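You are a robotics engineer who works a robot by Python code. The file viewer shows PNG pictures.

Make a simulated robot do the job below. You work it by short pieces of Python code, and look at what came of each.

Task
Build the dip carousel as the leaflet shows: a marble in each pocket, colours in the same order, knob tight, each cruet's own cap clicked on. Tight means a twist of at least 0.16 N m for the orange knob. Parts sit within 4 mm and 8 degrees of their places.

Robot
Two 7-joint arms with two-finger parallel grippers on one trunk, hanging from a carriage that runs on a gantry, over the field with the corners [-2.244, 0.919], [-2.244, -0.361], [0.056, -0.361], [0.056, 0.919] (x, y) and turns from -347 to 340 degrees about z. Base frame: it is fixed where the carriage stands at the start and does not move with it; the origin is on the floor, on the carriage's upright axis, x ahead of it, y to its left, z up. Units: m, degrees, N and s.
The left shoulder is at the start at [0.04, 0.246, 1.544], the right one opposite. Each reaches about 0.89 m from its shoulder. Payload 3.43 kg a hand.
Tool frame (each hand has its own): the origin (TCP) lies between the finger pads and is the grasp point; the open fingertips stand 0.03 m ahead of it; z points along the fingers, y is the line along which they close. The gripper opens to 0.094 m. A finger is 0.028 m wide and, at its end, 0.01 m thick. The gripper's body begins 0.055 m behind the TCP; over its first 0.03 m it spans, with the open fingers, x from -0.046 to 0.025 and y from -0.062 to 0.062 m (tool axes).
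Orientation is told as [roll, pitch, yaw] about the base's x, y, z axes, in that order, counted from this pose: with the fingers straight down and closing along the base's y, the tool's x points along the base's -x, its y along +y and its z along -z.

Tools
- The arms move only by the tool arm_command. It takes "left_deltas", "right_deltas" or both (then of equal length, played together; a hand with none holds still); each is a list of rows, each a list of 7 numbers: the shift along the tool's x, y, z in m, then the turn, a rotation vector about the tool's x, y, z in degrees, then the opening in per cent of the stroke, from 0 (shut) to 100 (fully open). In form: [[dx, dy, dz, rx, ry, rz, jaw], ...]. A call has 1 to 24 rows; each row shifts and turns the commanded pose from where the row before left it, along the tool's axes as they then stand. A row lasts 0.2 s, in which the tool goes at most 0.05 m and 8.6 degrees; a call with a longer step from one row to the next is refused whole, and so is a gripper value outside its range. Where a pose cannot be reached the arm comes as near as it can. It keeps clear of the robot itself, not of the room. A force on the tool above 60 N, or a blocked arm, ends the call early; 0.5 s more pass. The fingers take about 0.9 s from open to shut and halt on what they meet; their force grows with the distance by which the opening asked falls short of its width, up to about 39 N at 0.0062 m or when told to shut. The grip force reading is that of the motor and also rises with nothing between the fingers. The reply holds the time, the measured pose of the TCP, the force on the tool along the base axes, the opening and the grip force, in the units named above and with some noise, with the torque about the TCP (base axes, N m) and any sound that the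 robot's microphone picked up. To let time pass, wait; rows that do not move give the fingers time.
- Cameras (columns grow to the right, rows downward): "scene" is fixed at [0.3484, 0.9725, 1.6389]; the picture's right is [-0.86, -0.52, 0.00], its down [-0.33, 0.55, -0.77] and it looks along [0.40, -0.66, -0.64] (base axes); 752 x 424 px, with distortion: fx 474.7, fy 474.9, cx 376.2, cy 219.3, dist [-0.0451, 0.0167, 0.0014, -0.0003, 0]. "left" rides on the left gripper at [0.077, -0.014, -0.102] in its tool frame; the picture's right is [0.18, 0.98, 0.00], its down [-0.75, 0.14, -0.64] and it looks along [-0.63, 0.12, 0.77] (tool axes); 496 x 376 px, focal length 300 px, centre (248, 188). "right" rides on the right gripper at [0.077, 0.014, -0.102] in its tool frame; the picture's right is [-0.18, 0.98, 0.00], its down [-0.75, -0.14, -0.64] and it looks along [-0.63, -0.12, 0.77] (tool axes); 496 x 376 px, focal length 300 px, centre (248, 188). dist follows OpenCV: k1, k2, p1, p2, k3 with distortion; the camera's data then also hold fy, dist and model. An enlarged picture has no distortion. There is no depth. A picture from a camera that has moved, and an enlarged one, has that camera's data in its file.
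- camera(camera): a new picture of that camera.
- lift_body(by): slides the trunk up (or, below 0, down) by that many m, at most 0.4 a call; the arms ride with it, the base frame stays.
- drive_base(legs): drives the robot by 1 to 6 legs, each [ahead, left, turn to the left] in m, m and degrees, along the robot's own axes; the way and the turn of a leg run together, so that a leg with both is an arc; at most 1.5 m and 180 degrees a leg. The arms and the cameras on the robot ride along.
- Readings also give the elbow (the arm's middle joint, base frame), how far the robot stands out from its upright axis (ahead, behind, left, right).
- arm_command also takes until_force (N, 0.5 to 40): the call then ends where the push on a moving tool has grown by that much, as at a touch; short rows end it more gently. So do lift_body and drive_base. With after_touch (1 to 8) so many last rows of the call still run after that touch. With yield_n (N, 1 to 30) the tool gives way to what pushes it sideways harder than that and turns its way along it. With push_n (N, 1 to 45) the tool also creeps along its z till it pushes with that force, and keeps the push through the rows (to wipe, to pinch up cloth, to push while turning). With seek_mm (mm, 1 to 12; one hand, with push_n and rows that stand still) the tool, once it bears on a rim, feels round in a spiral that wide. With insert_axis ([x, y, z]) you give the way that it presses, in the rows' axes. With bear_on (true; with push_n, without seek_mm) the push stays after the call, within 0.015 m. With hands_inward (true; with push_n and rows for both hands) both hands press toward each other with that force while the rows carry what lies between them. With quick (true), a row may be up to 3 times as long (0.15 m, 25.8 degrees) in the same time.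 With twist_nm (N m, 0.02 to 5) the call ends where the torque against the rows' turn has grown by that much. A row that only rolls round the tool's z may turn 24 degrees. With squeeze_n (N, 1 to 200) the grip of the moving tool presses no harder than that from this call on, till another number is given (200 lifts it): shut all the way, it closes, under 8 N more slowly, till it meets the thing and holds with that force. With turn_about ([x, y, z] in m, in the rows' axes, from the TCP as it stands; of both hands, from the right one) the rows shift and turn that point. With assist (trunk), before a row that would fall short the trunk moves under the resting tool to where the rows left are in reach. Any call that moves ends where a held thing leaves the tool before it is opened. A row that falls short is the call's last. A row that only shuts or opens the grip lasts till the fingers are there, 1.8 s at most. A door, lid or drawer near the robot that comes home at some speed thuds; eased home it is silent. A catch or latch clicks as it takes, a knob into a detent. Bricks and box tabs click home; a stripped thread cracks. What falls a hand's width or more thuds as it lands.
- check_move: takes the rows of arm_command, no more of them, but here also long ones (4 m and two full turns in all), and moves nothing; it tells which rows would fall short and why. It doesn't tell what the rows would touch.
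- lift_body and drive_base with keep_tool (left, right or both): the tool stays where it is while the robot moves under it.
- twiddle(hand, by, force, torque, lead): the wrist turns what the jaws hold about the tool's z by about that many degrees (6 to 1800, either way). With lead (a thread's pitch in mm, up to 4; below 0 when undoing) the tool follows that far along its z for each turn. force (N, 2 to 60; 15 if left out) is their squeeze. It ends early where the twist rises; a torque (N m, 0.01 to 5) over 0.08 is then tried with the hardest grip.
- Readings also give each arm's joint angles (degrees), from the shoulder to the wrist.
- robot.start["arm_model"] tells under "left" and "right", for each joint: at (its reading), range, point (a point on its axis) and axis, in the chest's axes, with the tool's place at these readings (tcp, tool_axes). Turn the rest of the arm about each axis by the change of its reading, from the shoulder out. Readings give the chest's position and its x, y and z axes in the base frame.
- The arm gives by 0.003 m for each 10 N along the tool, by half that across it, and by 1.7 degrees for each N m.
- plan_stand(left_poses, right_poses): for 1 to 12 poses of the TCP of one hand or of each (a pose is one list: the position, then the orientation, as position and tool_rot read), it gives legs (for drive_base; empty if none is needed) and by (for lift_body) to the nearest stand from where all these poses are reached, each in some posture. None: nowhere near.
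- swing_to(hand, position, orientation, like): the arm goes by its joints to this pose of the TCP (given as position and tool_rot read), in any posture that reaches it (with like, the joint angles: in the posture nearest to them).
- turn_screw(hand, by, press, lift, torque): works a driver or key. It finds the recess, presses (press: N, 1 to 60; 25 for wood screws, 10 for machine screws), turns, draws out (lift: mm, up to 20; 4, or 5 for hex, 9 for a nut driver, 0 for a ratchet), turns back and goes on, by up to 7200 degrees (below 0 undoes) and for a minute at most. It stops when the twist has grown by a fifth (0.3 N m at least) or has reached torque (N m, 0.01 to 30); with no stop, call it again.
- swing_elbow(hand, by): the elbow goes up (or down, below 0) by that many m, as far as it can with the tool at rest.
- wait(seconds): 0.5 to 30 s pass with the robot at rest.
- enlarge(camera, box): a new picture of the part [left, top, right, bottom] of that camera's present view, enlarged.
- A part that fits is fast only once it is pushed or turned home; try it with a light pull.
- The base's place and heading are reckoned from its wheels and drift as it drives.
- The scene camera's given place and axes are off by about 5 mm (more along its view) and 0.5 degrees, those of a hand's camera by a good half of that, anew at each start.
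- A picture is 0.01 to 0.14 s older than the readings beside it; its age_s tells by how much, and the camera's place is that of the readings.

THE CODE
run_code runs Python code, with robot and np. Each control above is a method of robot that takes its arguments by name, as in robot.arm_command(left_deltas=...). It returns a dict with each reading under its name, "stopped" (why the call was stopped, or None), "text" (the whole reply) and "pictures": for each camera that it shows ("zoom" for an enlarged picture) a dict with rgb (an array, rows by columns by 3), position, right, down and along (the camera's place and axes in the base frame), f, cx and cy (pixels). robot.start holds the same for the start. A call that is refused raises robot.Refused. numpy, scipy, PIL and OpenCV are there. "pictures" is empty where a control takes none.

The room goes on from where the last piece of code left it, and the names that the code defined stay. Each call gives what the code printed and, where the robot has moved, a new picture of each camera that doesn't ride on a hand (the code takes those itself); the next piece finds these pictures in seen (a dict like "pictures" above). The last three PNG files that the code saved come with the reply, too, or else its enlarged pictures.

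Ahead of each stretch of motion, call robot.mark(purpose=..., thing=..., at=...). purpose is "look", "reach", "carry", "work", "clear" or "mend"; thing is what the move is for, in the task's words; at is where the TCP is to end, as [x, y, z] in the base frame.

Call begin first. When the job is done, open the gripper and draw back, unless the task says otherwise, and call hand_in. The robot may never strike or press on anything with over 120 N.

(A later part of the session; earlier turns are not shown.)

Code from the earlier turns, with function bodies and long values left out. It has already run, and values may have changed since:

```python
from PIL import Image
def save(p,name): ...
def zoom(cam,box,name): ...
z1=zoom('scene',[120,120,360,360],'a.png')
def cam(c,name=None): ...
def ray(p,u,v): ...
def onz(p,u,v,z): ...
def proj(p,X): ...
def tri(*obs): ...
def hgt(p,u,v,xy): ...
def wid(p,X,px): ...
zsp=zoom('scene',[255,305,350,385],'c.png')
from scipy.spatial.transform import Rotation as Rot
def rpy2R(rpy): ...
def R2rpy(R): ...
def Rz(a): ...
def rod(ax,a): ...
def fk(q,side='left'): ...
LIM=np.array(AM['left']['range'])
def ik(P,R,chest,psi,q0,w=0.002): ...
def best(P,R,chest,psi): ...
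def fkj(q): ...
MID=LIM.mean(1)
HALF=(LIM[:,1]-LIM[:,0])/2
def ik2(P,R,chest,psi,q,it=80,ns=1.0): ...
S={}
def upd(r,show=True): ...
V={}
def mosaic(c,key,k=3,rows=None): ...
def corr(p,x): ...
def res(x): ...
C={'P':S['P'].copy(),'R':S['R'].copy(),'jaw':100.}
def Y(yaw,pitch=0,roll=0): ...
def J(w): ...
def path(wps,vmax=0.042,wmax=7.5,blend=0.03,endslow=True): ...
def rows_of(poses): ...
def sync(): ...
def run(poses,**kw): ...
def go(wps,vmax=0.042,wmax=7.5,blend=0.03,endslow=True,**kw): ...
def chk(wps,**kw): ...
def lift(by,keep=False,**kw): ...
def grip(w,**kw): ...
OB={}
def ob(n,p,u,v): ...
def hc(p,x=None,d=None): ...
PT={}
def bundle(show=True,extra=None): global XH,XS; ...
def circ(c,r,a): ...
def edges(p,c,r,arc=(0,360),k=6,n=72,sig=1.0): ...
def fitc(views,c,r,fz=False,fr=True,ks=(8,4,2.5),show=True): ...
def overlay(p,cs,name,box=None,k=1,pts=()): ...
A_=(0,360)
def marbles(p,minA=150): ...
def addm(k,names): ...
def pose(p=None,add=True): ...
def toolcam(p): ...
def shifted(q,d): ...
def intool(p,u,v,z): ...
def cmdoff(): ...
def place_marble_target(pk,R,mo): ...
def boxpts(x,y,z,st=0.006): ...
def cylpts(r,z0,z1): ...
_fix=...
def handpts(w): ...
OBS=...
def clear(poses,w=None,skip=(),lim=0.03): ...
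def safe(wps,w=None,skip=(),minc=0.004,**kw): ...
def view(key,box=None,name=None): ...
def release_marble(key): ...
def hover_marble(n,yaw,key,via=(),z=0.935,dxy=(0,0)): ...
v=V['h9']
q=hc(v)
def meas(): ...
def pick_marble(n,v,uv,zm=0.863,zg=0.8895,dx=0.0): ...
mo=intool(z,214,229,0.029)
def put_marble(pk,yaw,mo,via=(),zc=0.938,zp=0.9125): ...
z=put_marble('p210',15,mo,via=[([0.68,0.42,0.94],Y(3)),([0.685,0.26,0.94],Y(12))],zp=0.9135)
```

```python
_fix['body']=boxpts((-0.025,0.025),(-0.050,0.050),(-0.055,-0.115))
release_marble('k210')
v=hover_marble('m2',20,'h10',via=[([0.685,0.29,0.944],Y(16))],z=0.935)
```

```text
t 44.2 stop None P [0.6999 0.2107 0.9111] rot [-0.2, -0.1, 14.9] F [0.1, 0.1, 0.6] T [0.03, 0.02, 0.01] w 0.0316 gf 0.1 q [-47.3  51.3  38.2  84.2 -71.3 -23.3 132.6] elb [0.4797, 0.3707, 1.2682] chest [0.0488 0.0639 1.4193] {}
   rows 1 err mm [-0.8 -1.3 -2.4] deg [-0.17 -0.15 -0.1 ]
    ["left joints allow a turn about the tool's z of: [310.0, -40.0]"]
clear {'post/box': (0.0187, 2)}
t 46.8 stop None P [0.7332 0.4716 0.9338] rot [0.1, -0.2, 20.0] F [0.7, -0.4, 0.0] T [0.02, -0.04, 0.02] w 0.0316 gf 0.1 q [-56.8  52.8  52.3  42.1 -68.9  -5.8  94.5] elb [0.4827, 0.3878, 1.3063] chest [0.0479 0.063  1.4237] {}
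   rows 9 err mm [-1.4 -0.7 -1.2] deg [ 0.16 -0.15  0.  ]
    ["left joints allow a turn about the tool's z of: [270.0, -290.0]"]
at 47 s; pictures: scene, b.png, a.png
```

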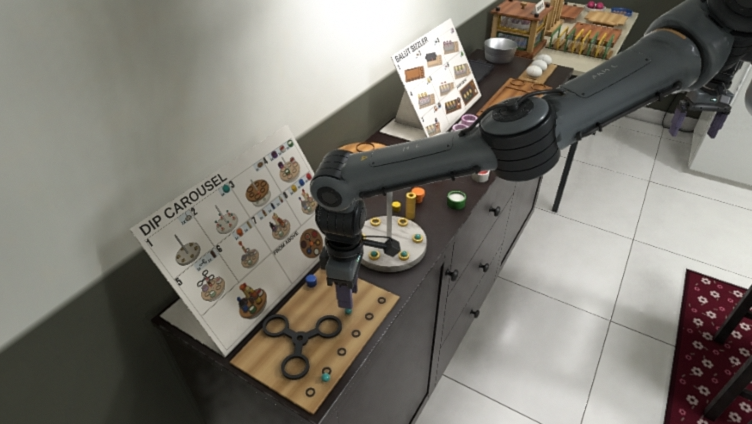

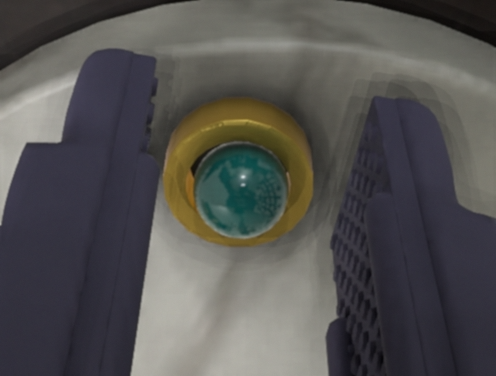

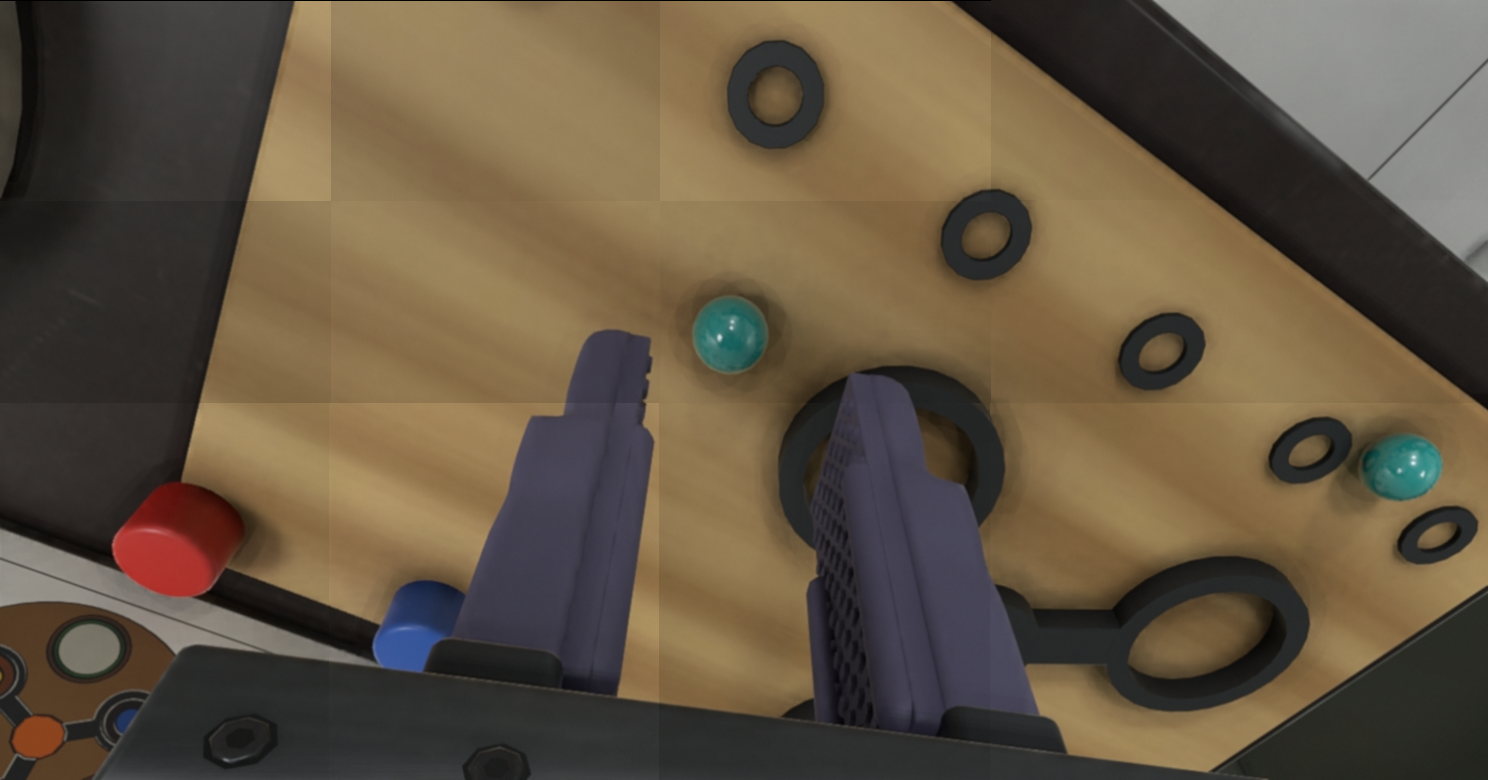

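```python
v=V['h10'];ob('m2','h10',730,334.5);ob('m4','h10',1401,467);ob('w2','h10',776,94);ob('p210','k210',238,183);ob('rcap','h10',163,562)
cs2,rs2=fitc([(v,A_),(V['h8'],A_)],[0.747,0.523,0.864],0.028,ks=(12,5,2.5))
m=onz(hc(v),730,334.5,0.863);print(m,PT['m2'],tri(*[(hc(p),a,b) for p,a,b in OB['m4']]))
OBS['sring']=(cs2[0],cs2[1],0.0285,0.865)
t=(m+PT['m2'])/2+np.array([0.0007,0.0,0])
robot.mark(purpose='reach',thing='marble',at=[float(t[0]),float(t[1]),0.89])
safe([([t[0],t[1],0.908],Y(52)),([t[0],t[1],0.890],)],vmax=0.02,minc=0.002)
r=grip(0,squeeze_n=15)
z=robot.enlarge(camera='left',box=[200,110,300,185])['pictures']['zoom'];P,R=pose(z);save(z,'c.png');mo=R.T@(m-(P+S['P'])/2);print(mo,P)
```

```text
circle [0.7473 0.5238 0.864 ] r 0.0262 med res mm 0.16 n 96
[0.7364 0.4732 0.863 ] [0.7346 0.4723 0.8631] (array([0.6843, 0.6225, 0.8646]), [0.0005, 0.0005])
clear {'sring/fingers': (0.0046, 6)}
t 48.7 stop None P [0.7347 0.4724 0.8907] rot [0.1, 0.2, 52.3] F [0.4, -0.7, -0.5] T [0.0, -0.06, -0.01] w 0.0316 gf 0.0 q [-39.7  55.1  47.1  22.1 -66.3 -11.1 111.9] elb [0.509, 0.347, 1.2742] chest [0.048  0.063  1.4237] {}
   rows 7 err mm [-1.5 -0.4  0.7] deg [-0.1  0.2  0.3]
    ["left joints allow a turn about the tool's z of: [330.0, -240.0]"]
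t 50.2 stop None P [0.7348 0.4721 0.8905] rot [0.1, 0.2, 52.4] F [0.3, 0.6, 0.0] T [0.01, -0.01, 0.0] w 0.0149 gf 15.4 q [-39.6  55.1  47.1  22.1 -66.2 -11.1 111.9] elb [0.5056, 0.3453, 1.2781] chest [0.048  0.063  1.4237] {}
   rows 1 err mm [-1.4 -0.7  0.5] deg [-0.1  0.2  0.4]
    ["left joints allow a turn about the tool's z of: [330.0, -240.0]"]
[-0.0018 -0.0018  0.0269] [0.7331 0.4736 0.8892]
at 50 s; pictures: scene, c.png
```

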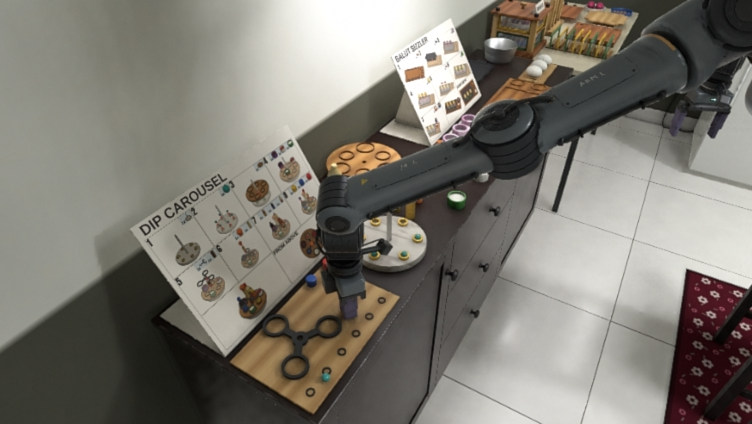

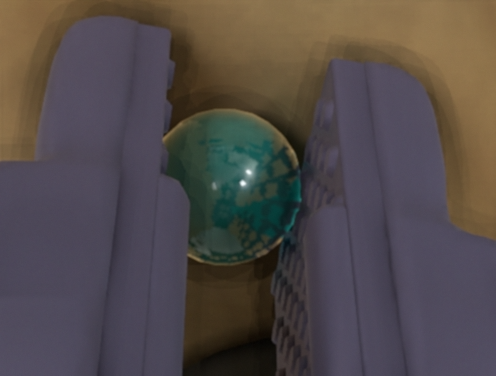

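```python
del OBS['sring']
mo=intool(z,228,187,0.0265);print(mo)
def simq(poses,step=2,q=None,chest=None,ns=0.3):
    q=S['q'].copy() if q is None else np.array(q,float)
    for i,(p,r,j) in enumerate(poses):
        q,e,er,pts=ik2(p,r,S['chest'] if chest is None else chest,S['psi'],q,it=14,ns=ns)
        if i%step==0 or i==len(poses)-1: print(i,p.round(3),np.round(q),round(e,4),round(er,1),'elb',pts[3].round(2),'j5',pts[4].round(3))
    return q
via=[([0.68,0.33,0.945],Y(35)),([0.675,0.21,0.95],Y(25)),([0.735,0.155,0.96],Y(28)),([0.805,0.165,0.96],Y(38))]
ps=path([([C['P'][0],C['P'][1],0.938],)]+via+[([0.826,0.2128,0.94],Y(48)),([0.826,0.2128,0.9125],)],blend=0.02,vmax=0.036);clear(ps,0.015);simq(ps)
```

```text
[-0.0008  0.0003  0.0265]
clear {'post/box': (0.0293, 11), 'gold/fingers': (0.0113, 12), 'post/body': (0.0103, 16), 'post/flange': (0.0257, 16), 'bcrn/body': (0.0218, 16), 'bcrn/box': (0.0283, 16)}
0 [0.736 0.473 0.907] [-45.  54.  52.  28. -68. -12. 115.] 0.0 0.0 elb [0.5  0.36 1.28] j5 [0.729 0.488 1.174]
2 [0.719 0.43  0.94 ] [-54.  45.  62.  56. -75. -20. 126.] 0.0 0.0 elb [0.45 0.4  1.28] j5 [0.714 0.457 1.203]
4 [0.694 0.366 0.943] [-53.  39.  62.  74. -80. -26. 131.] 0.0 0.0 elb [0.42 0.4  1.26] j5 [0.695 0.4   1.203]
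6 [0.679 0.299 0.946] [-51.  38.  58.  86. -82. -29. 137.] 0.0 0.0 elb [0.42 0.4  1.25] j5 [0.688 0.336 1.205]
8 [0.676 0.23  0.949] [-48.  42.  51.  92. -83. -30. 144.] 0.0 0.0 elb [0.44 0.38 1.25] j5 [0.694 0.265 1.207]
10 [0.713 0.175 0.956] [-40.  52.  41.  87. -83. -28. 151.] 0.0 0.0 elb [0.49 0.35 1.26] j5 [0.733 0.205 1.216]
12 [0.777 0.161 0.96 ] [-29.  61.  31.  70. -80. -23. 152.] 0.0 0.0 elb [0.54 0.31 1.28] j5 [0.791 0.188 1.222]
14 [0.822 0.203 0.944] [-19.  64.  22.  51. -75. -19. 149.] 0.0 0.0 elb [0.56 0.28 1.29] j5 [0.827 0.228 1.208]
16 [0.826 0.213 0.912] [-11.  63.  16.  41. -71. -20. 143.] 0.0 0.0 elb [0.56 0.27 1.27] j5 [0.828 0.239 1.176]
at 50 s; pictures: none, as the robot has not moved
```

```python
z=put_marble('p330',48,mo,via=via,zc=0.94)
```

```text
clear {'post/box': (0.0293, 11), 'gold/fingers': (0.0114, 12), 'post/body': (0.0104, 15), 'post/flange': (0.0256, 15), 'bcrn/body': (0.0224, 16), 'bcrn/box': (0.0283, 16)}
t 54.1 stop None P [0.8269 0.2119 0.9103] rot [0.0, -0.1, 48.0] F [0.7, -0.2, 0.8] T [0.04, 0.0, -0.01] w 0.0148 gf 15.5 q [-13.1  66.7   6.4  44.1 -68.2 -10.4 150.4] elb [0.5694, 0.2675, 1.2856] chest [0.0487 0.0634 1.4199] {}
   rows 17 err mm [ 1.3 -0.3 -2.2] deg [ 0.07 -0.07  0.  ]
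    ["left joints allow a turn about the tool's z of: [350.0, -270.0]"]
P [0.8266 0.2119 0.911 ] want [0.8256 0.2122 0.8769]
at 54 s; pictures: scene, a.png
```

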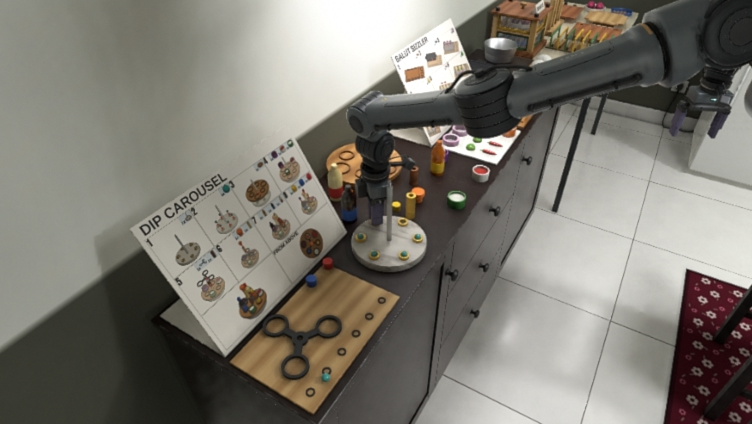

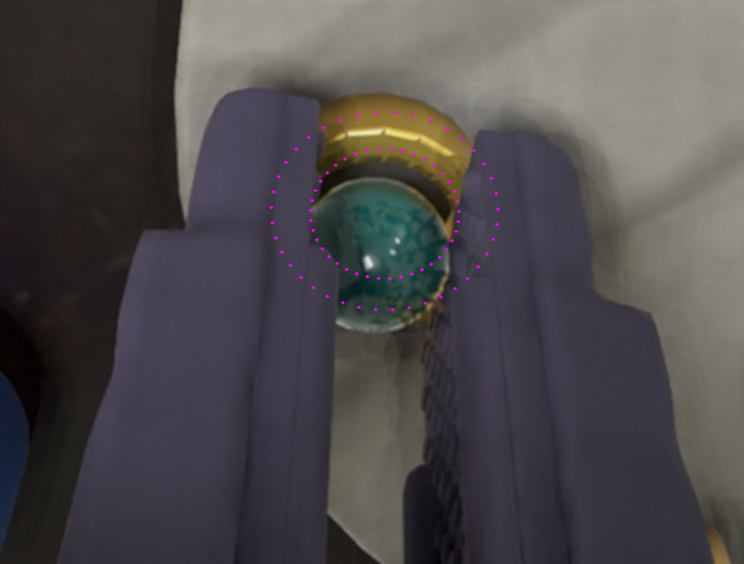

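```python
release_marble('k330')
z=robot.enlarge(camera='scene',box=[120,120,360,360])['pictures']['zoom']
Image.fromarray(np.vstack([z1['rgb'],z['rgb']]).astype('uint8')).save('a.png')
```

```text
t 54.8 stop None P [0.8269 0.212  0.9103] rot [0.0, -0.1, 48.0] F [0.5, 0.3, -0.4] T [0.0, 0.02, -0.02] w 0.0314 gf 0.0 q [-13.1  66.7   6.4  44.1 -68.2 -10.4 150.4] elb [0.5665, 0.271, 1.2901] chest [0.0487 0.0634 1.4199] {}
   rows 1 err mm [ 1.3 -0.2 -2.2] deg [ 0.07 -0.07  0.  ]
    ["left joints allow a turn about the tool's z of: [350.0, -270.0]"]
at 55 s; pictures: scene, b.png, a.png
```

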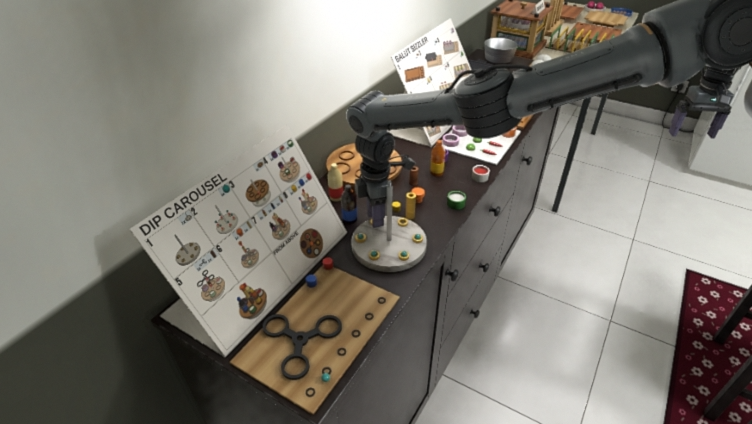

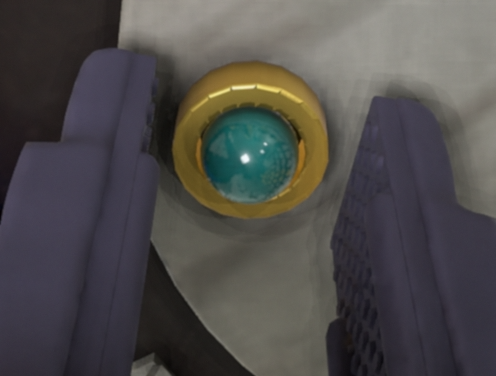

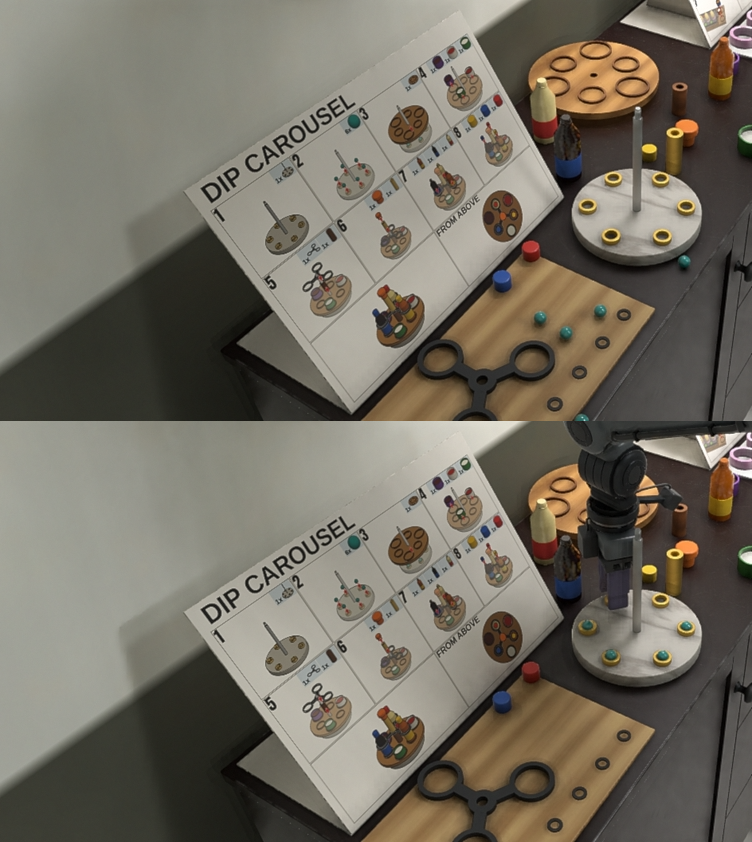

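```python
ob('p330','k330',250,151)
PT['m4']=np.array([0.6844,0.6222,0.863]);m=PT['m4']
robot.mark(purpose='reach',thing='marble',at=[0.6844,0.6222,0.89])
safe([([C['P'][0],C['P'][1],0.95],),([0.805,0.165,0.965],Y(38)),([0.735,0.155,0.965],Y(28)),([0.675,0.21,0.965],Y(25)),([0.675,0.35,0.975],Y(28)),([m[0],m[1],1.005],Y(35))],blend=0.03)
lift(-0.08)
v=view('h11',None,'a.png')
```

```text
clear {'post/body': (0.0104, 0), 'bcrn/body': (0.0288, 0), 'post/flange': (0.0256, 0), 'post/fingers': (0.0265, 0), 'bcr/fingers': (0.0254, 0), 'gold/fingers': (0.0148, 3), 'post/box': (0.0273, 4)}
t 59.6 stop None P [0.6822 0.6205 1.0053] rot [-0.1, -0.2, 34.8] F [0.3, 0.6, -0.5] T [0.02, 0.0, 0.02] w 0.0314 gf 0.0 q [-66.4  62.6  20.2  14.5 -60.5  42.  104.5] elb [0.5075, 0.3762, 1.3359] chest [0.0485 0.0636 1.4198] {}
   rows 17 err mm [-2.2 -1.7  0.3] deg [ 0.03 -0.22 -0.2 ]
    ["left joints allow a turn about the tool's z of: [270.0, -60.0]"]
t 61.2 stop None P [0.6841 0.6216 0.9261] rot [-0.1, -0.3, 34.8] F [-0.6, 0.2, -0.1] T [0.0, 0.0, 0.0] w 0.0314 gf 0.0 q [-66.2  62.6  20.2  14.2 -60.6  41.8 104.2] elb [0.5106, 0.3763, 1.2565] chest [0.0477 0.0642 1.3411] {}
   err mm [-0.3 -0.6  1.1]
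at 61 s; pictures: scene, a.png
```

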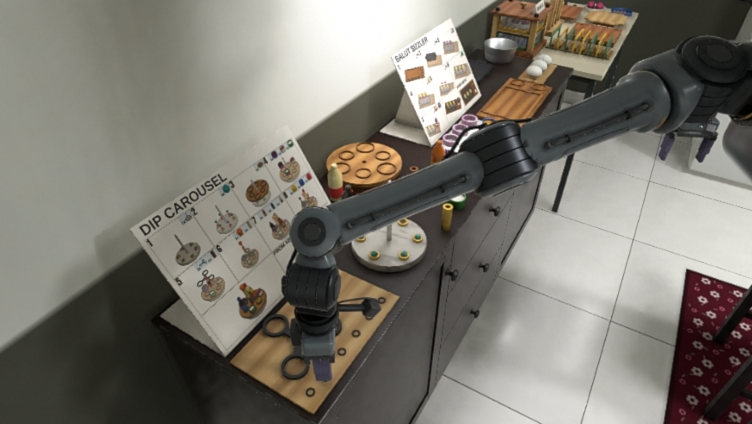

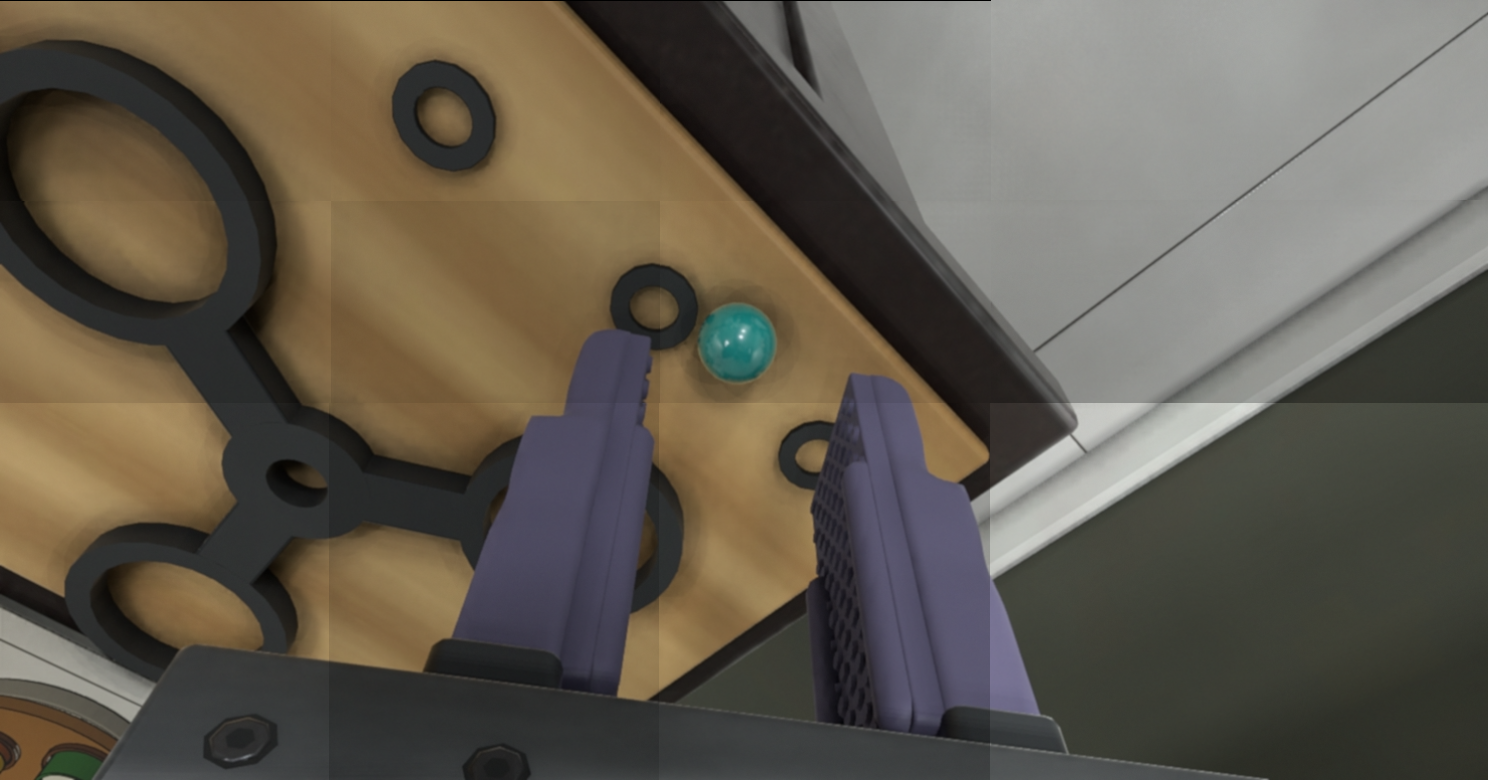

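```python
zq=zoom('scene',[345,175,485,280],'a.png')
zq2=zoom('scene',[415,190,485,245],'b.png')
print(S['r']['text'])
```

```text
{'position': array([0.3484, 0.9725, 1.6389]), 'right': array([-0.8554, -0.518 ,  0.    ]), 'down': array([-0.3329,  0.5497, -0.7662]), 'along': array([ 0.3969, -0.6554, -0.6426]), 'f': 1895.9, 'cx': 220.3, 'cy': 177.6, 'age_s': 0.084} (421, 752, 3)
{'position': array([0.3484, 0.9725, 1.6389]), 'right': array([-0.8554, -0.518 ,  0.    ]), 'down': array([-0.3329,  0.5497, -0.7662]), 'along': array([ 0.3969, -0.6554, -0.6426]), 'f': 3622.5, 'cx': -188.4, 'cy': 224.1, 'age_s': 0.084} (421, 752, 3)
t: 61.2
left_position: [0.6841, 0.6216, 0.9261]
left_tool_rot: [-0.1, -0.3, 34.8]
left_force: [-0.6, 0.2, -0.1]
left_torque: [0.0, 0.0, 0.0]
left_gripper_width: 0.0314
left_finger_force: 0.0
left_joint angles: [-66.2, 62.6, 20.2, 14.2, -60.6, 41.8, 104.2]
left_elbow: [0.5106, 0.3763, 1.2565]
right_position: [0.2033, -0.4483, 0.9328]
right_tool_rot: [-0.1, 0.0, -64.2]
right_force: [0.3, -0.6, -0.1]
right_torque: [0.01, 0.0, 0.04]
right_gripper_width: 0.094
right_finger_force: 0.1
right_joint angles: [76.3, 15.6, -93.8, 71.5, -78.6, -10.1, 145.4]
right_elbow: [-0.0692, -0.4008, 1.2587]
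trunk travel left (down, up): [-0.494, 0.287]
robot x, y, heading: [0.0487, 0.0615, -64.2]
stands out: [0.6, 0.278, 0.862, 0.379]
chest position: [0.0477, 0.0642, 1.3411]
chest axes: [[0.4348, -0.9005, 0.0001], [0.9005, 0.4348, 0.0001], [-0.0002, 0.0, 1.0]]
at 61 s; pictures: a.png, b.png
```

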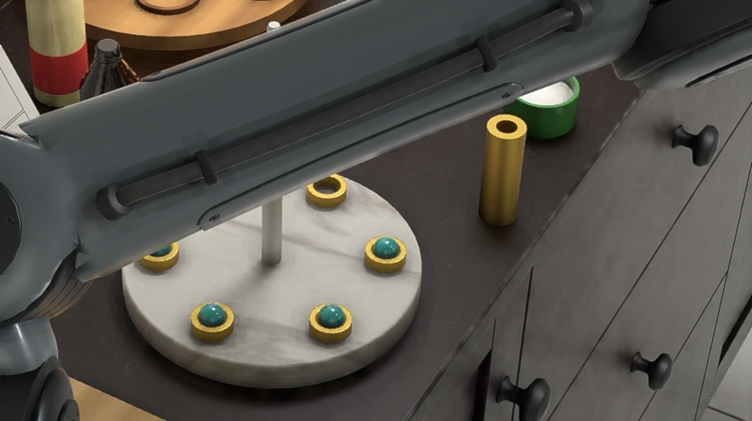

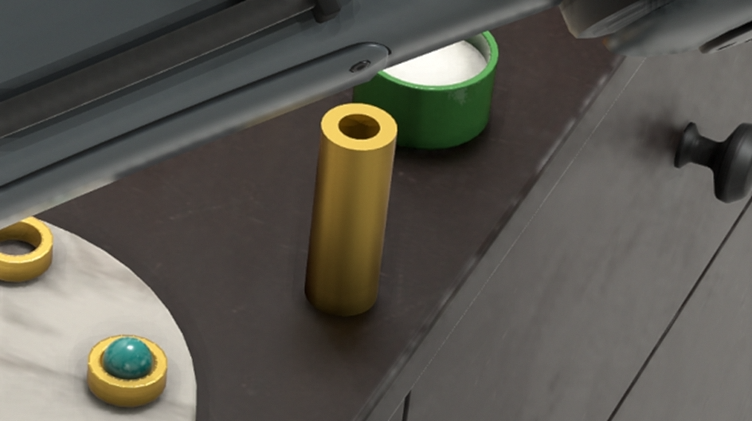

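```python
g=onz(hc(zq2),359,126,0.9175);print('gold',g,onz(hc(zq2),342,293,0.8485));PT['gold']=g;OBS['gold']=(g[0],g[1],0.012,0.92);OB['gold0']=OB.pop('gold')
v=V['h11'];m=onz(hc(v),737.5,342.5,0.863);print(m,v['tP'],S['P'],C['P'])
ob('m4','h11',737.5,342.5);ob('hub','h11',298,483);ob('hub',zsp,363,171)
chk([([m[0],m[1],0.89],)])
C0=dict(C);C['P']=np.array([m[0],m[1],0.89])
via=[([0.68,0.36,0.965],Y(30)),([0.675,0.225,0.965],Y(28)),([0.735,0.172,0.96],Y(35))]
ps=path([([m[0],m[1],0.95],)]+via+[([0.7674,0.1788,0.945],Y(40)),([0.7674,0.1788,0.9125],)],blend=0.02,vmax=0.036);clear(ps,0.015)
simq(ps,chest=S['chest']-[0,0,0.036]);C.update(C0)
```

```text
gold [0.6779 0.1165 0.9175] [0.6766 0.1181 0.8485]
[0.6848 0.6234 0.863 ] [0.6842 0.623  0.9259] [0.6841 0.6216 0.9261] [0.6844 0.6222 0.925 ]
every row is in reach
clear {'post/box': (0.0121, 15), 'post/body': (0.0133, 17), 'post/flange': (0.0263, 16)}
0 [0.685 0.623 0.908] [-66.  64.  19.  11. -64.  44. 102.] 0.0 0.0 elb [0.52 0.37 1.22] j5 [0.706 0.573 1.154]
2 [0.684 0.587 0.952] [ 13.  89.  10.   2. -84. -16.  42.] 0.3235 57.1 elb [0.61 0.26 1.31] j5 [0.853 0.395 1.294]
4 [0.683 0.515 0.956] [ 58.  89. -45.   2. -84. -11.  62.] 0.2638 37.6 elb [0.61 0.25 1.31] j5 [0.857 0.386 1.3  ]
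6 [0.682 0.444 0.96 ] [ 103.  -23.  -83.    2.  -84.    5. -119.] 1.1011 34.2 elb [ 0.27 -0.2   1.38] j5 [ 0.301 -0.474  1.435]
8 [0.68  0.372 0.964] [ 170.  -23.  -33.    2.  -84.   11. -172.] 1.2649 95.2 elb [0.17 0.05 1.61] j5 [ 0.103 -0.055  1.869]
10 [0.678 0.301 0.965] [ 170.   27.   17.    2.  -84.   -5. -172.] 1.1006 141.1 elb [0.44 0.18 1.6 ] j5 [0.578 0.179 1.854]
12 [0.678 0.23  0.965] [ 161.   92.   95.    9.  -51. -115. -172.] 0.5163 163.0 elb [0.59 0.29 1.27] j5 [0.839 0.421 1.243]
14 [0.728 0.179 0.96 ] [ 80.  32. 138. 120. -63. -75. -25.] 0.159 70.9 elb [ 0.58 -0.02  1.24] j5 [0.566 0.218 1.077]
16 [0.767 0.179 0.923] [  -0.   22.   58.   94.   28. -115.   18.] 0.0012 0.4 elb [0.43 0.19 1.  ] j5 [0.702 0.153 1.08 ]
17 [0.767 0.179 0.912] [   0.   21.   59.   93.   28. -114.   18.] 0.0 0.0 elb [0.43 0.18 1.  ] j5 [0.701 0.152 1.071]
at 61 s; pictures: scene
```

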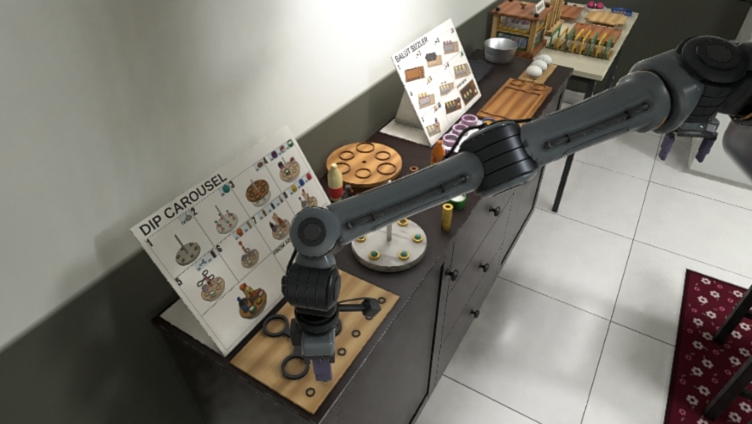

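```python
def ik2(P,R,chest,psi,q,it=80,ns=1.0):
    Rc=Rz(psi);Pl=Rc.T@(np.array(P)-chest);Rl=Rc.T@R;q=np.array(q,float)
    for k in range(it):
        p,r,pts,J_=fkj(q);e=np.r_[Pl-p,0.2*Rot.from_matrix(Rl@r.T).as_rotvec()];act=np.ones(7)
        for _ in range(3):
            Jw=J_*act;Ji=Jw.T@np.linalg.inv(Jw@Jw.T+2e-4*np.eye(6))
            g=-((q-MID)/HALF)**5*0.1*ns*(k<it-8)*act
            dq=np.degrees(Ji@e+(np.eye(7)-Ji@Jw)@g)*act;s=np.abs(dq).max()
            if s>8:dq*=8/s
            bad=((q+dq<LIM[:,0]-1e-6)|(q+dq>LIM[:,1]+1e-6))&(act>0)
            if not bad.any():break
            act[bad]=0
        q=np.clip(q+dq,LIM[:,0],LIM[:,1])
    p,r,pts,J_=fkj(q)
    return q,np.linalg.norm(Pl-p),np.degrees(Rot.from_matrix(Rl@r.T).magnitude()),(Rc@pts.T).T+chest
robot.mark(purpose='reach',thing='marble',at=[0.6844,0.6222,0.89])
lift(-0.0358,until_force=4)
r=grip(0,squeeze_n=15)
z=robot.enlarge(camera='left',box=[200,110,300,185])['pictures']['zoom'];P,R=pose(z);save(z,'c.png');print(R.T@(m-(P+S['P'])/2),P)
```

```text
t 64.2 stop None P [0.6837 0.6216 0.89  ] rot [-0.1, -0.2, 34.8] F [-0.2, 0.5, 0.1] T [0.03, -0.02, 0.02] w 0.0314 gf 0.0 q [-66.   62.5  19.2  14.6 -59.8  42.2 105.2] elb [0.5092, 0.3782, 1.2181] chest [0.0472 0.0633 1.3063] {}
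   err mm [-0.7 -0.6  0.8]
t 65.7 stop None P [0.6835 0.6217 0.8901] rot [-0.1, -0.2, 34.8] F [-0.7, 0.6, -0.3] T [0.0, 0.02, 0.01] w 0.0148 gf 14.6 q [-66.   62.5  19.3  14.6 -59.8  42.2 105.2] elb [0.5092, 0.3782, 1.2181] chest [0.0472 0.0633 1.3063] {}
   rows 1 err mm [-0.9 -0.5  0.9] deg [ 0.03 -0.22 -0.2 ]
    ["left joints allow a turn about the tool's z of: [270.0, -60.0]"]
[-0.002  -0.0001  0.0266] [0.6824 0.6228 0.8892]
at 66 s; pictures: scene, c.png
```

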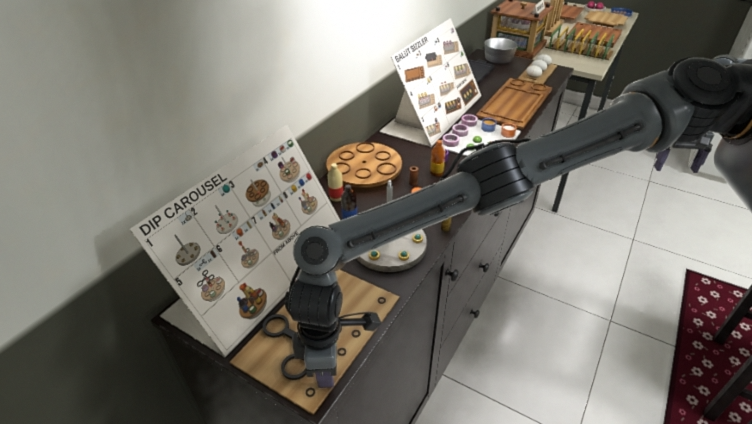

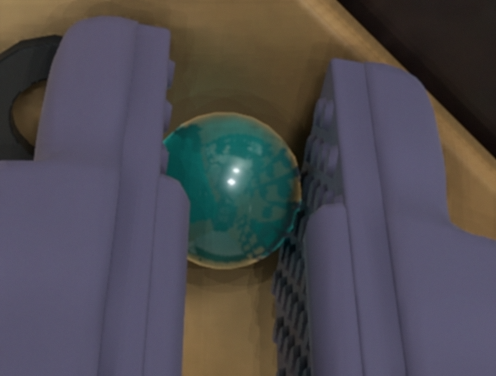

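```python
mo=intool(z,228,190,0.0265);print(mo)
robot.mark(purpose='carry',thing='marble',at=[0.767,0.179,0.912])
lift(0.08)
via=[([0.68,0.36,0.968],Y(25)),([0.668,0.225,0.968],Y(20)),([0.725,0.165,0.965],Y(28))]
ps=path(via+[([0.7674,0.1788,0.945],Y(35)),([0.7674,0.1788,0.9125],)],blend=0.02,vmax=0.032);clear(ps,0.015)
simq(ps)
```

```text
[-0.0012  0.0005  0.0265]
t 67.2 stop None P [0.6832 0.6221 0.9678] rot [-0.1, -0.2, 34.8] F [-0.8, -0.8, 0.1] T [0.01, 0.03, -0.02] w 0.0148 gf 14.9 q [-66.1  62.8  20.2  13.8 -61.2  41.9 103.8] elb [0.5135, 0.3779, 1.2974] chest [0.0476 0.0627 1.3813] {}
   err mm [-1.2 -0.1 -1.4]
clear {'post/box': (0.0184, 16), 'post/body': (0.0095, 17), 'post/flange': (0.0266, 18)}
0 [0.684 0.606 0.969] [-60.  64.  25.   7. -69.  34.  94.] 0.0 0.0 elb [0.52 0.36 1.29] j5 [0.707 0.568 1.224]
2 [0.683 0.544 0.969] [-56.  64.  63.   2. -81.  -4.  76.] 0.0127 4.8 elb [0.53 0.36 1.3 ] j5 [0.703 0.573 1.233]
4 [0.682 0.481 0.969] [-49.  65.  74.   2. -84. -23.  74.] 0.0354 9.4 elb [0.54 0.35 1.3 ] j5 [0.717 0.552 1.214]
6 [0.681 0.418 0.968] [-38.  64.  95.   2. -84. -55.  71.] 0.0548 14.7 elb [0.54 0.34 1.29] j5 [0.724 0.527 1.177]
8 [0.679 0.355 0.968] [-24.  64.  97.   2. -84. -72.  73.] 0.0716 19.4 elb [0.55 0.32 1.27] j5 [0.749 0.478 1.145]
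10 [0.674 0.292 0.968] [ -9.  64.  92.   2. -84. -85.  77.] 0.0868 23.6 elb [0.56 0.29 1.26] j5 [0.775 0.416 1.117]
12 [0.671 0.23  0.968] [  7.  62.  82.   2. -84. -93.  83.] 0.0973 26.5 elb [0.58 0.25 1.25] j5 [0.801 0.34  1.098]
14 [0.71  0.181 0.966] [ 23.  62.  53.   2. -84. -81.  97.] 0.0829 22.5 elb [0.6  0.21 1.26] j5 [0.837 0.271 1.123]
16 [0.763 0.177 0.944] [ 35.  65.  -4.   2. -84. -36. 113.] 0.0535 14.3 elb [0.61 0.17 1.28] j5 [0.864 0.232 1.168]
18 [0.767 0.179 0.912] [ 40.  62. -39.   2. -83.  -5. 120.] 0.0367 14.0 elb [0.61 0.14 1.26] j5 [0.866 0.195 1.159]
at 67 s; pictures: scene
```

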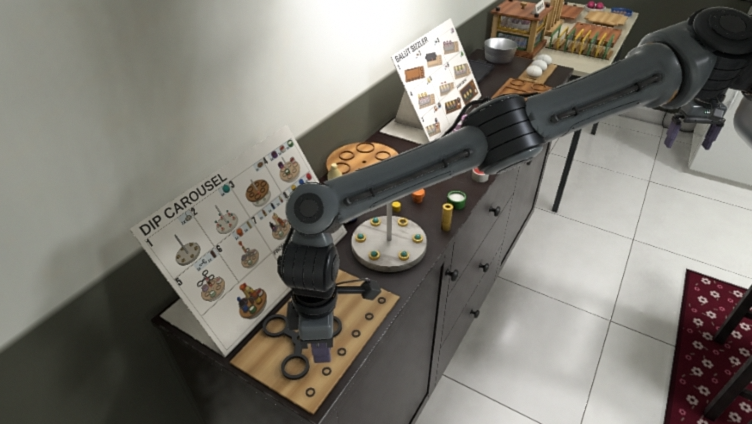

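```python
R=Y(40);t=place_marble_target('p270',R,mo)
safe([([0.68,0.36,0.968],Y(25)),([0.668,0.225,0.968],Y(22)),([0.725,0.165,0.965],Y(30)),([t[0],t[1],0.945],R)],w=0.015,blend=0.03,vmax=0.032)
v=view('h12',None,'b.png');print(v['tP'])
```

```text
clear {'post/box': (0.0154, 16), 'post/body': (0.0144, 17), 'post/flange': (0.03, 17)}
Traceback (most recent call last):
  File "code50", line 3, in <module>
    safe([([0.68,0.36,0.968],Y(25)),([0.668,0.225,0.968],Y(22)),([0.725,0.165,0.965],Y(30)),([t[0],t[1],0.945],R)],w=0.015,blend=0.03,vmax=0.032)
    ~~~~^^^^^^^^^^^^^^^^^^^^^^^^^^^^^^^^^^^^^^^^^^^^^^^^^^^^^^^^^^^^^^^^^^^^^^^^^^^^^^^^^^^^^^^^^^^^^^^^^^^^^^^^^^^^^^^^^^^^^^^^^^^^^^^^^^^^^^^^^
  File "code31", line 35, in safe
    if c<minc or not t.startswith('every row'): raise RuntimeError(f'not run: {c} {t}')
                                                ^^^^^^^^^^^^^^^^^^^^^^^^^^^^^^^^^^^^^^^
RuntimeError: not run: 0.0144 left hand would fall short: row 2 (row 2: joint 4 at its end (1 is at the shoulder); short by 0.019 m and 1.0 degrees; another posture of the arm reaches the last pose; with assist the robot looks for a place from which the rows are in reach)
at 67 s; pictures: scene
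```

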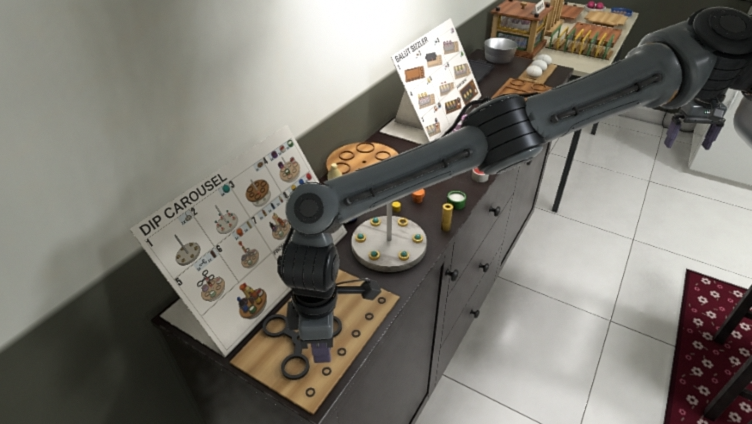

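```python
def fkw(q,chest=None):
    p,r,pts,_=fkj(q);Rc=Rz(S['psi']);c=S['chest'] if chest is None else chest;return Rc@p+c,Rc@r,(Rc@pts.T).T+c
def simswing(q1,n=10):
    out=[]
    for t in np.linspace(0,1,n+1)[1:]:
        q=S['q']*(1-t)+q1*t;p,r,pts=fkw(q);out.append((p,r,C['jaw']));print(round(t,1),p.round(3),R2rpy(r).round(),'elb',pts[3].round(2))
    return out
for P1,yaw in (([0.66,0.40,0.97],80),([0.66,0.48,0.97],80)):
    q1,e,er,pts=ik2(P1,Y(yaw),S['chest'],S['psi'],[-8,20,95,85,0,-100,40],ns=0.2);print(q1.round(),e,er)
    o=simswing(q1);clear(o,0.015,lim=0.06)
```

```text
[  -4.   13.   98.   97.    5. -111.   42.] 3.3422138886441676e-16 6.535623317445937e-15
0.1 [0.703 0.581 0.896] [-2. -4. 26.] elb [0.49 0.38 1.27]
0.2 [0.743 0.53  0.85 ] [ -3. -12.  20.] elb [0.48 0.38 1.25]
0.3 [0.791 0.481 0.834] [ -3. -20.  17.] elb [0.47 0.38 1.22]
0.4 [0.835 0.445 0.846] [ -2. -29.  20.] elb [0.45 0.37 1.19]
0.5 [0.863 0.427 0.877] [ -1. -35.  26.] elb [0.44 0.35 1.17]
0.6 [0.866 0.427 0.913] [ -1. -37.  37.] elb [0.42 0.33 1.14]
0.7 [0.842 0.435 0.942] [ -2. -35.  49.] elb [0.41 0.31 1.12]
0.8 [0.794 0.44  0.96 ] [ -2. -27.  61.] elb [0.4  0.28 1.09]
0.9 [0.73  0.43  0.967] [ -1. -15.  72.] elb [0.39 0.24 1.07]
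1.0 [0.66 0.4  0.97] [ 0.  0. 80.] elb [0.37 0.2  1.06]
clear {'leaflet/fingers': (-0.0091, 4), 'leaflet/body': (0.0494, 4), 'leaflet/box': (0.0582, 4), 'post/flange': (0.056, 5), 'post/cam': (0.0453, 7)}
[  -7.   21.  107.   86.    4. -108.   35.] 1.2412670766236366e-16 3.1582525092813016e-14
0.1 [0.712 0.584 0.906] [-2. -5. 26.] elb [0.5  0.38 1.28]
0.2 [0.757 0.542 0.868] [ -3. -13.  19.] elb [0.49 0.38 1.26]
0.3 [0.808 0.504 0.86 ] [ -2. -23.  17.] elb [0.48 0.38 1.23]
0.4 [0.853 0.48  0.876] [  0. -31.  19.] elb [0.46 0.37 1.21]
0.5 [0.879 0.475 0.908] [  2. -37.  25.] elb [0.45 0.36 1.19]
0.6 [0.879 0.485 0.942] [  2. -39.  36.] elb [0.44 0.34 1.16]
0.7 [0.85  0.502 0.967] [  1. -36.  48.] elb [0.43 0.32 1.14]
0.8 [0.798 0.513 0.978] [  0. -28.  61.] elb [0.42 0.3  1.12]
0.9 [0.731 0.507 0.976] [  0. -16.  71.] elb [0.41 0.27 1.1 ]
1.0 [0.66 0.48 0.97] [ 0.  0. 80.] elb [0.4  0.24 1.08]
clear {'leaflet/fingers': (-0.007, 4), 'leaflet/body': (0.0506, 4)}
at 67 s; pictures: none, as the robot has not moved
```

```python
def manifold(q0,sgn,n=40,st=4,chest=None):
    P,R,_=fkw(q0,chest);q=np.array(q0,float);prev=None;out=[]
    for i in range(n):
        J_=fkj(q)[3];nv=np.linalg.svd(J_)[2][-1]
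        if prev is None: nv*=sgn*np.sign(nv[0])
        elif nv@prev<0: nv=-nv
        prev=nv;q=q+nv*st
        for _ in range(4):
            p,r,pts,J_=fkj(q);Rc=Rz(S['psi']);c=S['chest'] if chest is None else chest
            e=np.r_[Rc.T@(P-c)-p,0.2*Rot.from_matrix(Rc.T@R@r.T).as_rotvec()];q=q+np.degrees(np.linalg.pinv(J_,1e-4)@e)
        out.append(q.copy())
        if i%4==3: print(q.round(),'elb',fkw(q,chest)[2][3].round(3),'ok' if (q>=LIM[:,0]).all() and (q<=LIM[:,1]).all() else 'LIMIT')
    return out
manifold(S['q'],1,64,6);print();manifold(S['q'],-1,24,6)
for d in ([0,-0.1,0],[0,-0.1,0.04],[-0.05,-0.1,0],[0,-0.1,-0.02],[0.04,-0.1,0]):
    for vm in (0.032,0.012):
        print(d,vm,end=' ');chk([(C['P']+d,)],vmax=vm)
```

```text
[-55.  64.   3.   5. -61.  50. 104.] elb [0.518 0.358 1.272] ok
[-45.  64. -15.  -3. -57.  59. 107.] elb [0.518 0.345 1.249] LIMIT
[-37.  61. -31. -10. -51.  68. 114.] elb [0.51  0.336 1.223] LIMIT
[-32.  57. -43. -18. -40.  76. 126.] elb [0.494 0.331 1.197] LIMIT
[-30.  53. -49. -24. -25.  81. 141.] elb [0.475 0.331 1.178] LIMIT
[-31.  50. -50. -27.  -8.  83. 157.] elb [0.459 0.336 1.169] LIMIT
[-34.  48. -49. -27.  10.  83. 173.] elb [0.448 0.345 1.169] LIMIT
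[-39.  48. -47. -23.  26.  81. 188.] elb [0.441 0.36  1.179] LIMIT
[-45.  49. -47. -17.  42.  75. 203.] elb [0.437 0.379 1.199] LIMIT
[-54.  52. -51.  -8.  53.  65. 216.] elb [0.44  0.398 1.231] LIMIT
[-61.  57. -59.   3.  60.  52. 223.] elb [0.456 0.407 1.269] LIMIT
[-68.  65. -62.  19.  60.  40. 222.] elb [0.487 0.398 1.305] LIMIT
[-77.  69. -50.  30.  52.  40. 212.] elb [0.506 0.388 1.33 ] LIMIT
[-86.  70. -34.  37.  43.  42. 202.] elb [0.513 0.386 1.347] LIMIT
[-94.  70. -18.  42.  32.  45. 192.] elb [0.514 0.387 1.362] LIMIT
[-100.   68.   -4.   46.   19.   46.  180.] elb [0.51  0.39  1.373] LIMIT

[-78.  60.  30.  27. -55.  39. 112.] elb [0.493 0.397 1.322] LIMIT
[-88.  59.  28.  37. -43.  42. 126.] elb [0.486 0.407 1.347] LIMIT
[-95.  60.  23.  44. -27.  45. 140.] elb [0.488 0.408 1.367] LIMIT
[-100.   63.   16.   47.  -11.   47.  155.] elb [0.495 0.403 1.378] LIMIT
[-102.   65.    7.   47.    6.   47.  169.] elb [0.504 0.396 1.379] LIMIT
[-100.   68.   -5.   45.   21.   46.  182.] elb [0.511 0.39  1.372] LIMIT
[0, -0.1, 0] 0.032 left hand would fall short: row 2 (row 2: joint 4 at its end (1 is at the shoulder); short by 0.015 m and 0.0 degrees; another posture of the arm reaches the last pose; with assist the robot looks for a place from which the rows are in reach)
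[0, -0.1, 0] 0.012 left hand would fall short: row 4, 5, 6, 7 (row 4: joint 4 at its end (1 is at the shoulder); short by 0.009 m and 0.0 degrees; another posture of the arm reaches the last pose; with assist the robot looks for a place from which the rows are in reach)
[0, -0.1, 0.04] 0.032 left hand would fall short: row 2, 4, 5 (row 2: joint 4 at its end (1 is at the shoulder); short by 0.018 m and 0.0 degrees; another posture of the arm reaches the last pose; with assist the robot looks for a place from which the rows are in reach)
[0, -0.1, 0.04] 0.012 left hand would fall short: row 4, 5, 6, 7, 8, 9, 10 (row 4: joint 4 at its end (1 is at the shoulder); short by 0.009 m and 0.0 degrees; another posture of the arm reaches the last pose; with assist the robot looks for a place from which the rows are in reach)
[-0.05, -0.1, 0] 0.032 left hand would fall short: row 2 (row 2: joint 4 at its end (1 is at the shoulder); short by 0.027 m and 0.0 degrees; another posture of the arm reaches the last pose; with assist the robot looks for a place from which the rows are in reach)
[-0.05, -0.1, 0] 0.012 left hand would fall short: row 3 (row 3: joint 4 at its end (1 is at the shoulder); short by 0.009 m and 0.0 degrees; another posture of the arm reaches the last pose; with assist the robot looks for a place from which the rows are in reach)
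[0, -0.1, -0.02] 0.032 left hand would fall short: row 2, 3, 4, 5 (row 2: joint 4 at its end (1 is at the shoulder); short by 0.009 m and 0.0 degrees; another posture of the arm reaches the last pose; with assist the robot looks for a place from which the rows are in reach)
[0, -0.1, -0.02] 0.012 left hand would fall short: row 4, 5, 6, 7, 8, 9 (row 4: joint 4 at its end (1 is at the shoulder); short by 0.009 m and 0.0 degrees; another posture of the arm reaches the last pose; with assist the robot looks for a place from which the rows are in reach)
[0.04, -0.1, 0] 0.032 left hand would fall short: row 3, 4 (row 3: joint 4 at its end (1 is at the shoulder); short by 0.022 m and 0.0 degrees; another posture of the arm reaches the last pose; with assist the robot looks for a place from which the rows are in reach)
[0.04, -0.1, 0] 0.012 left hand would fall short: row 6, 7, 8, 9, 11 (row 6: joint 4 at its end (1 is at the shoulder); short by 0.006 m and 0.0 degrees; another posture of the arm reaches the last pose; with assist the robot looks for a place from which the rows are in reach)
at 67 s; pictures: scene
```

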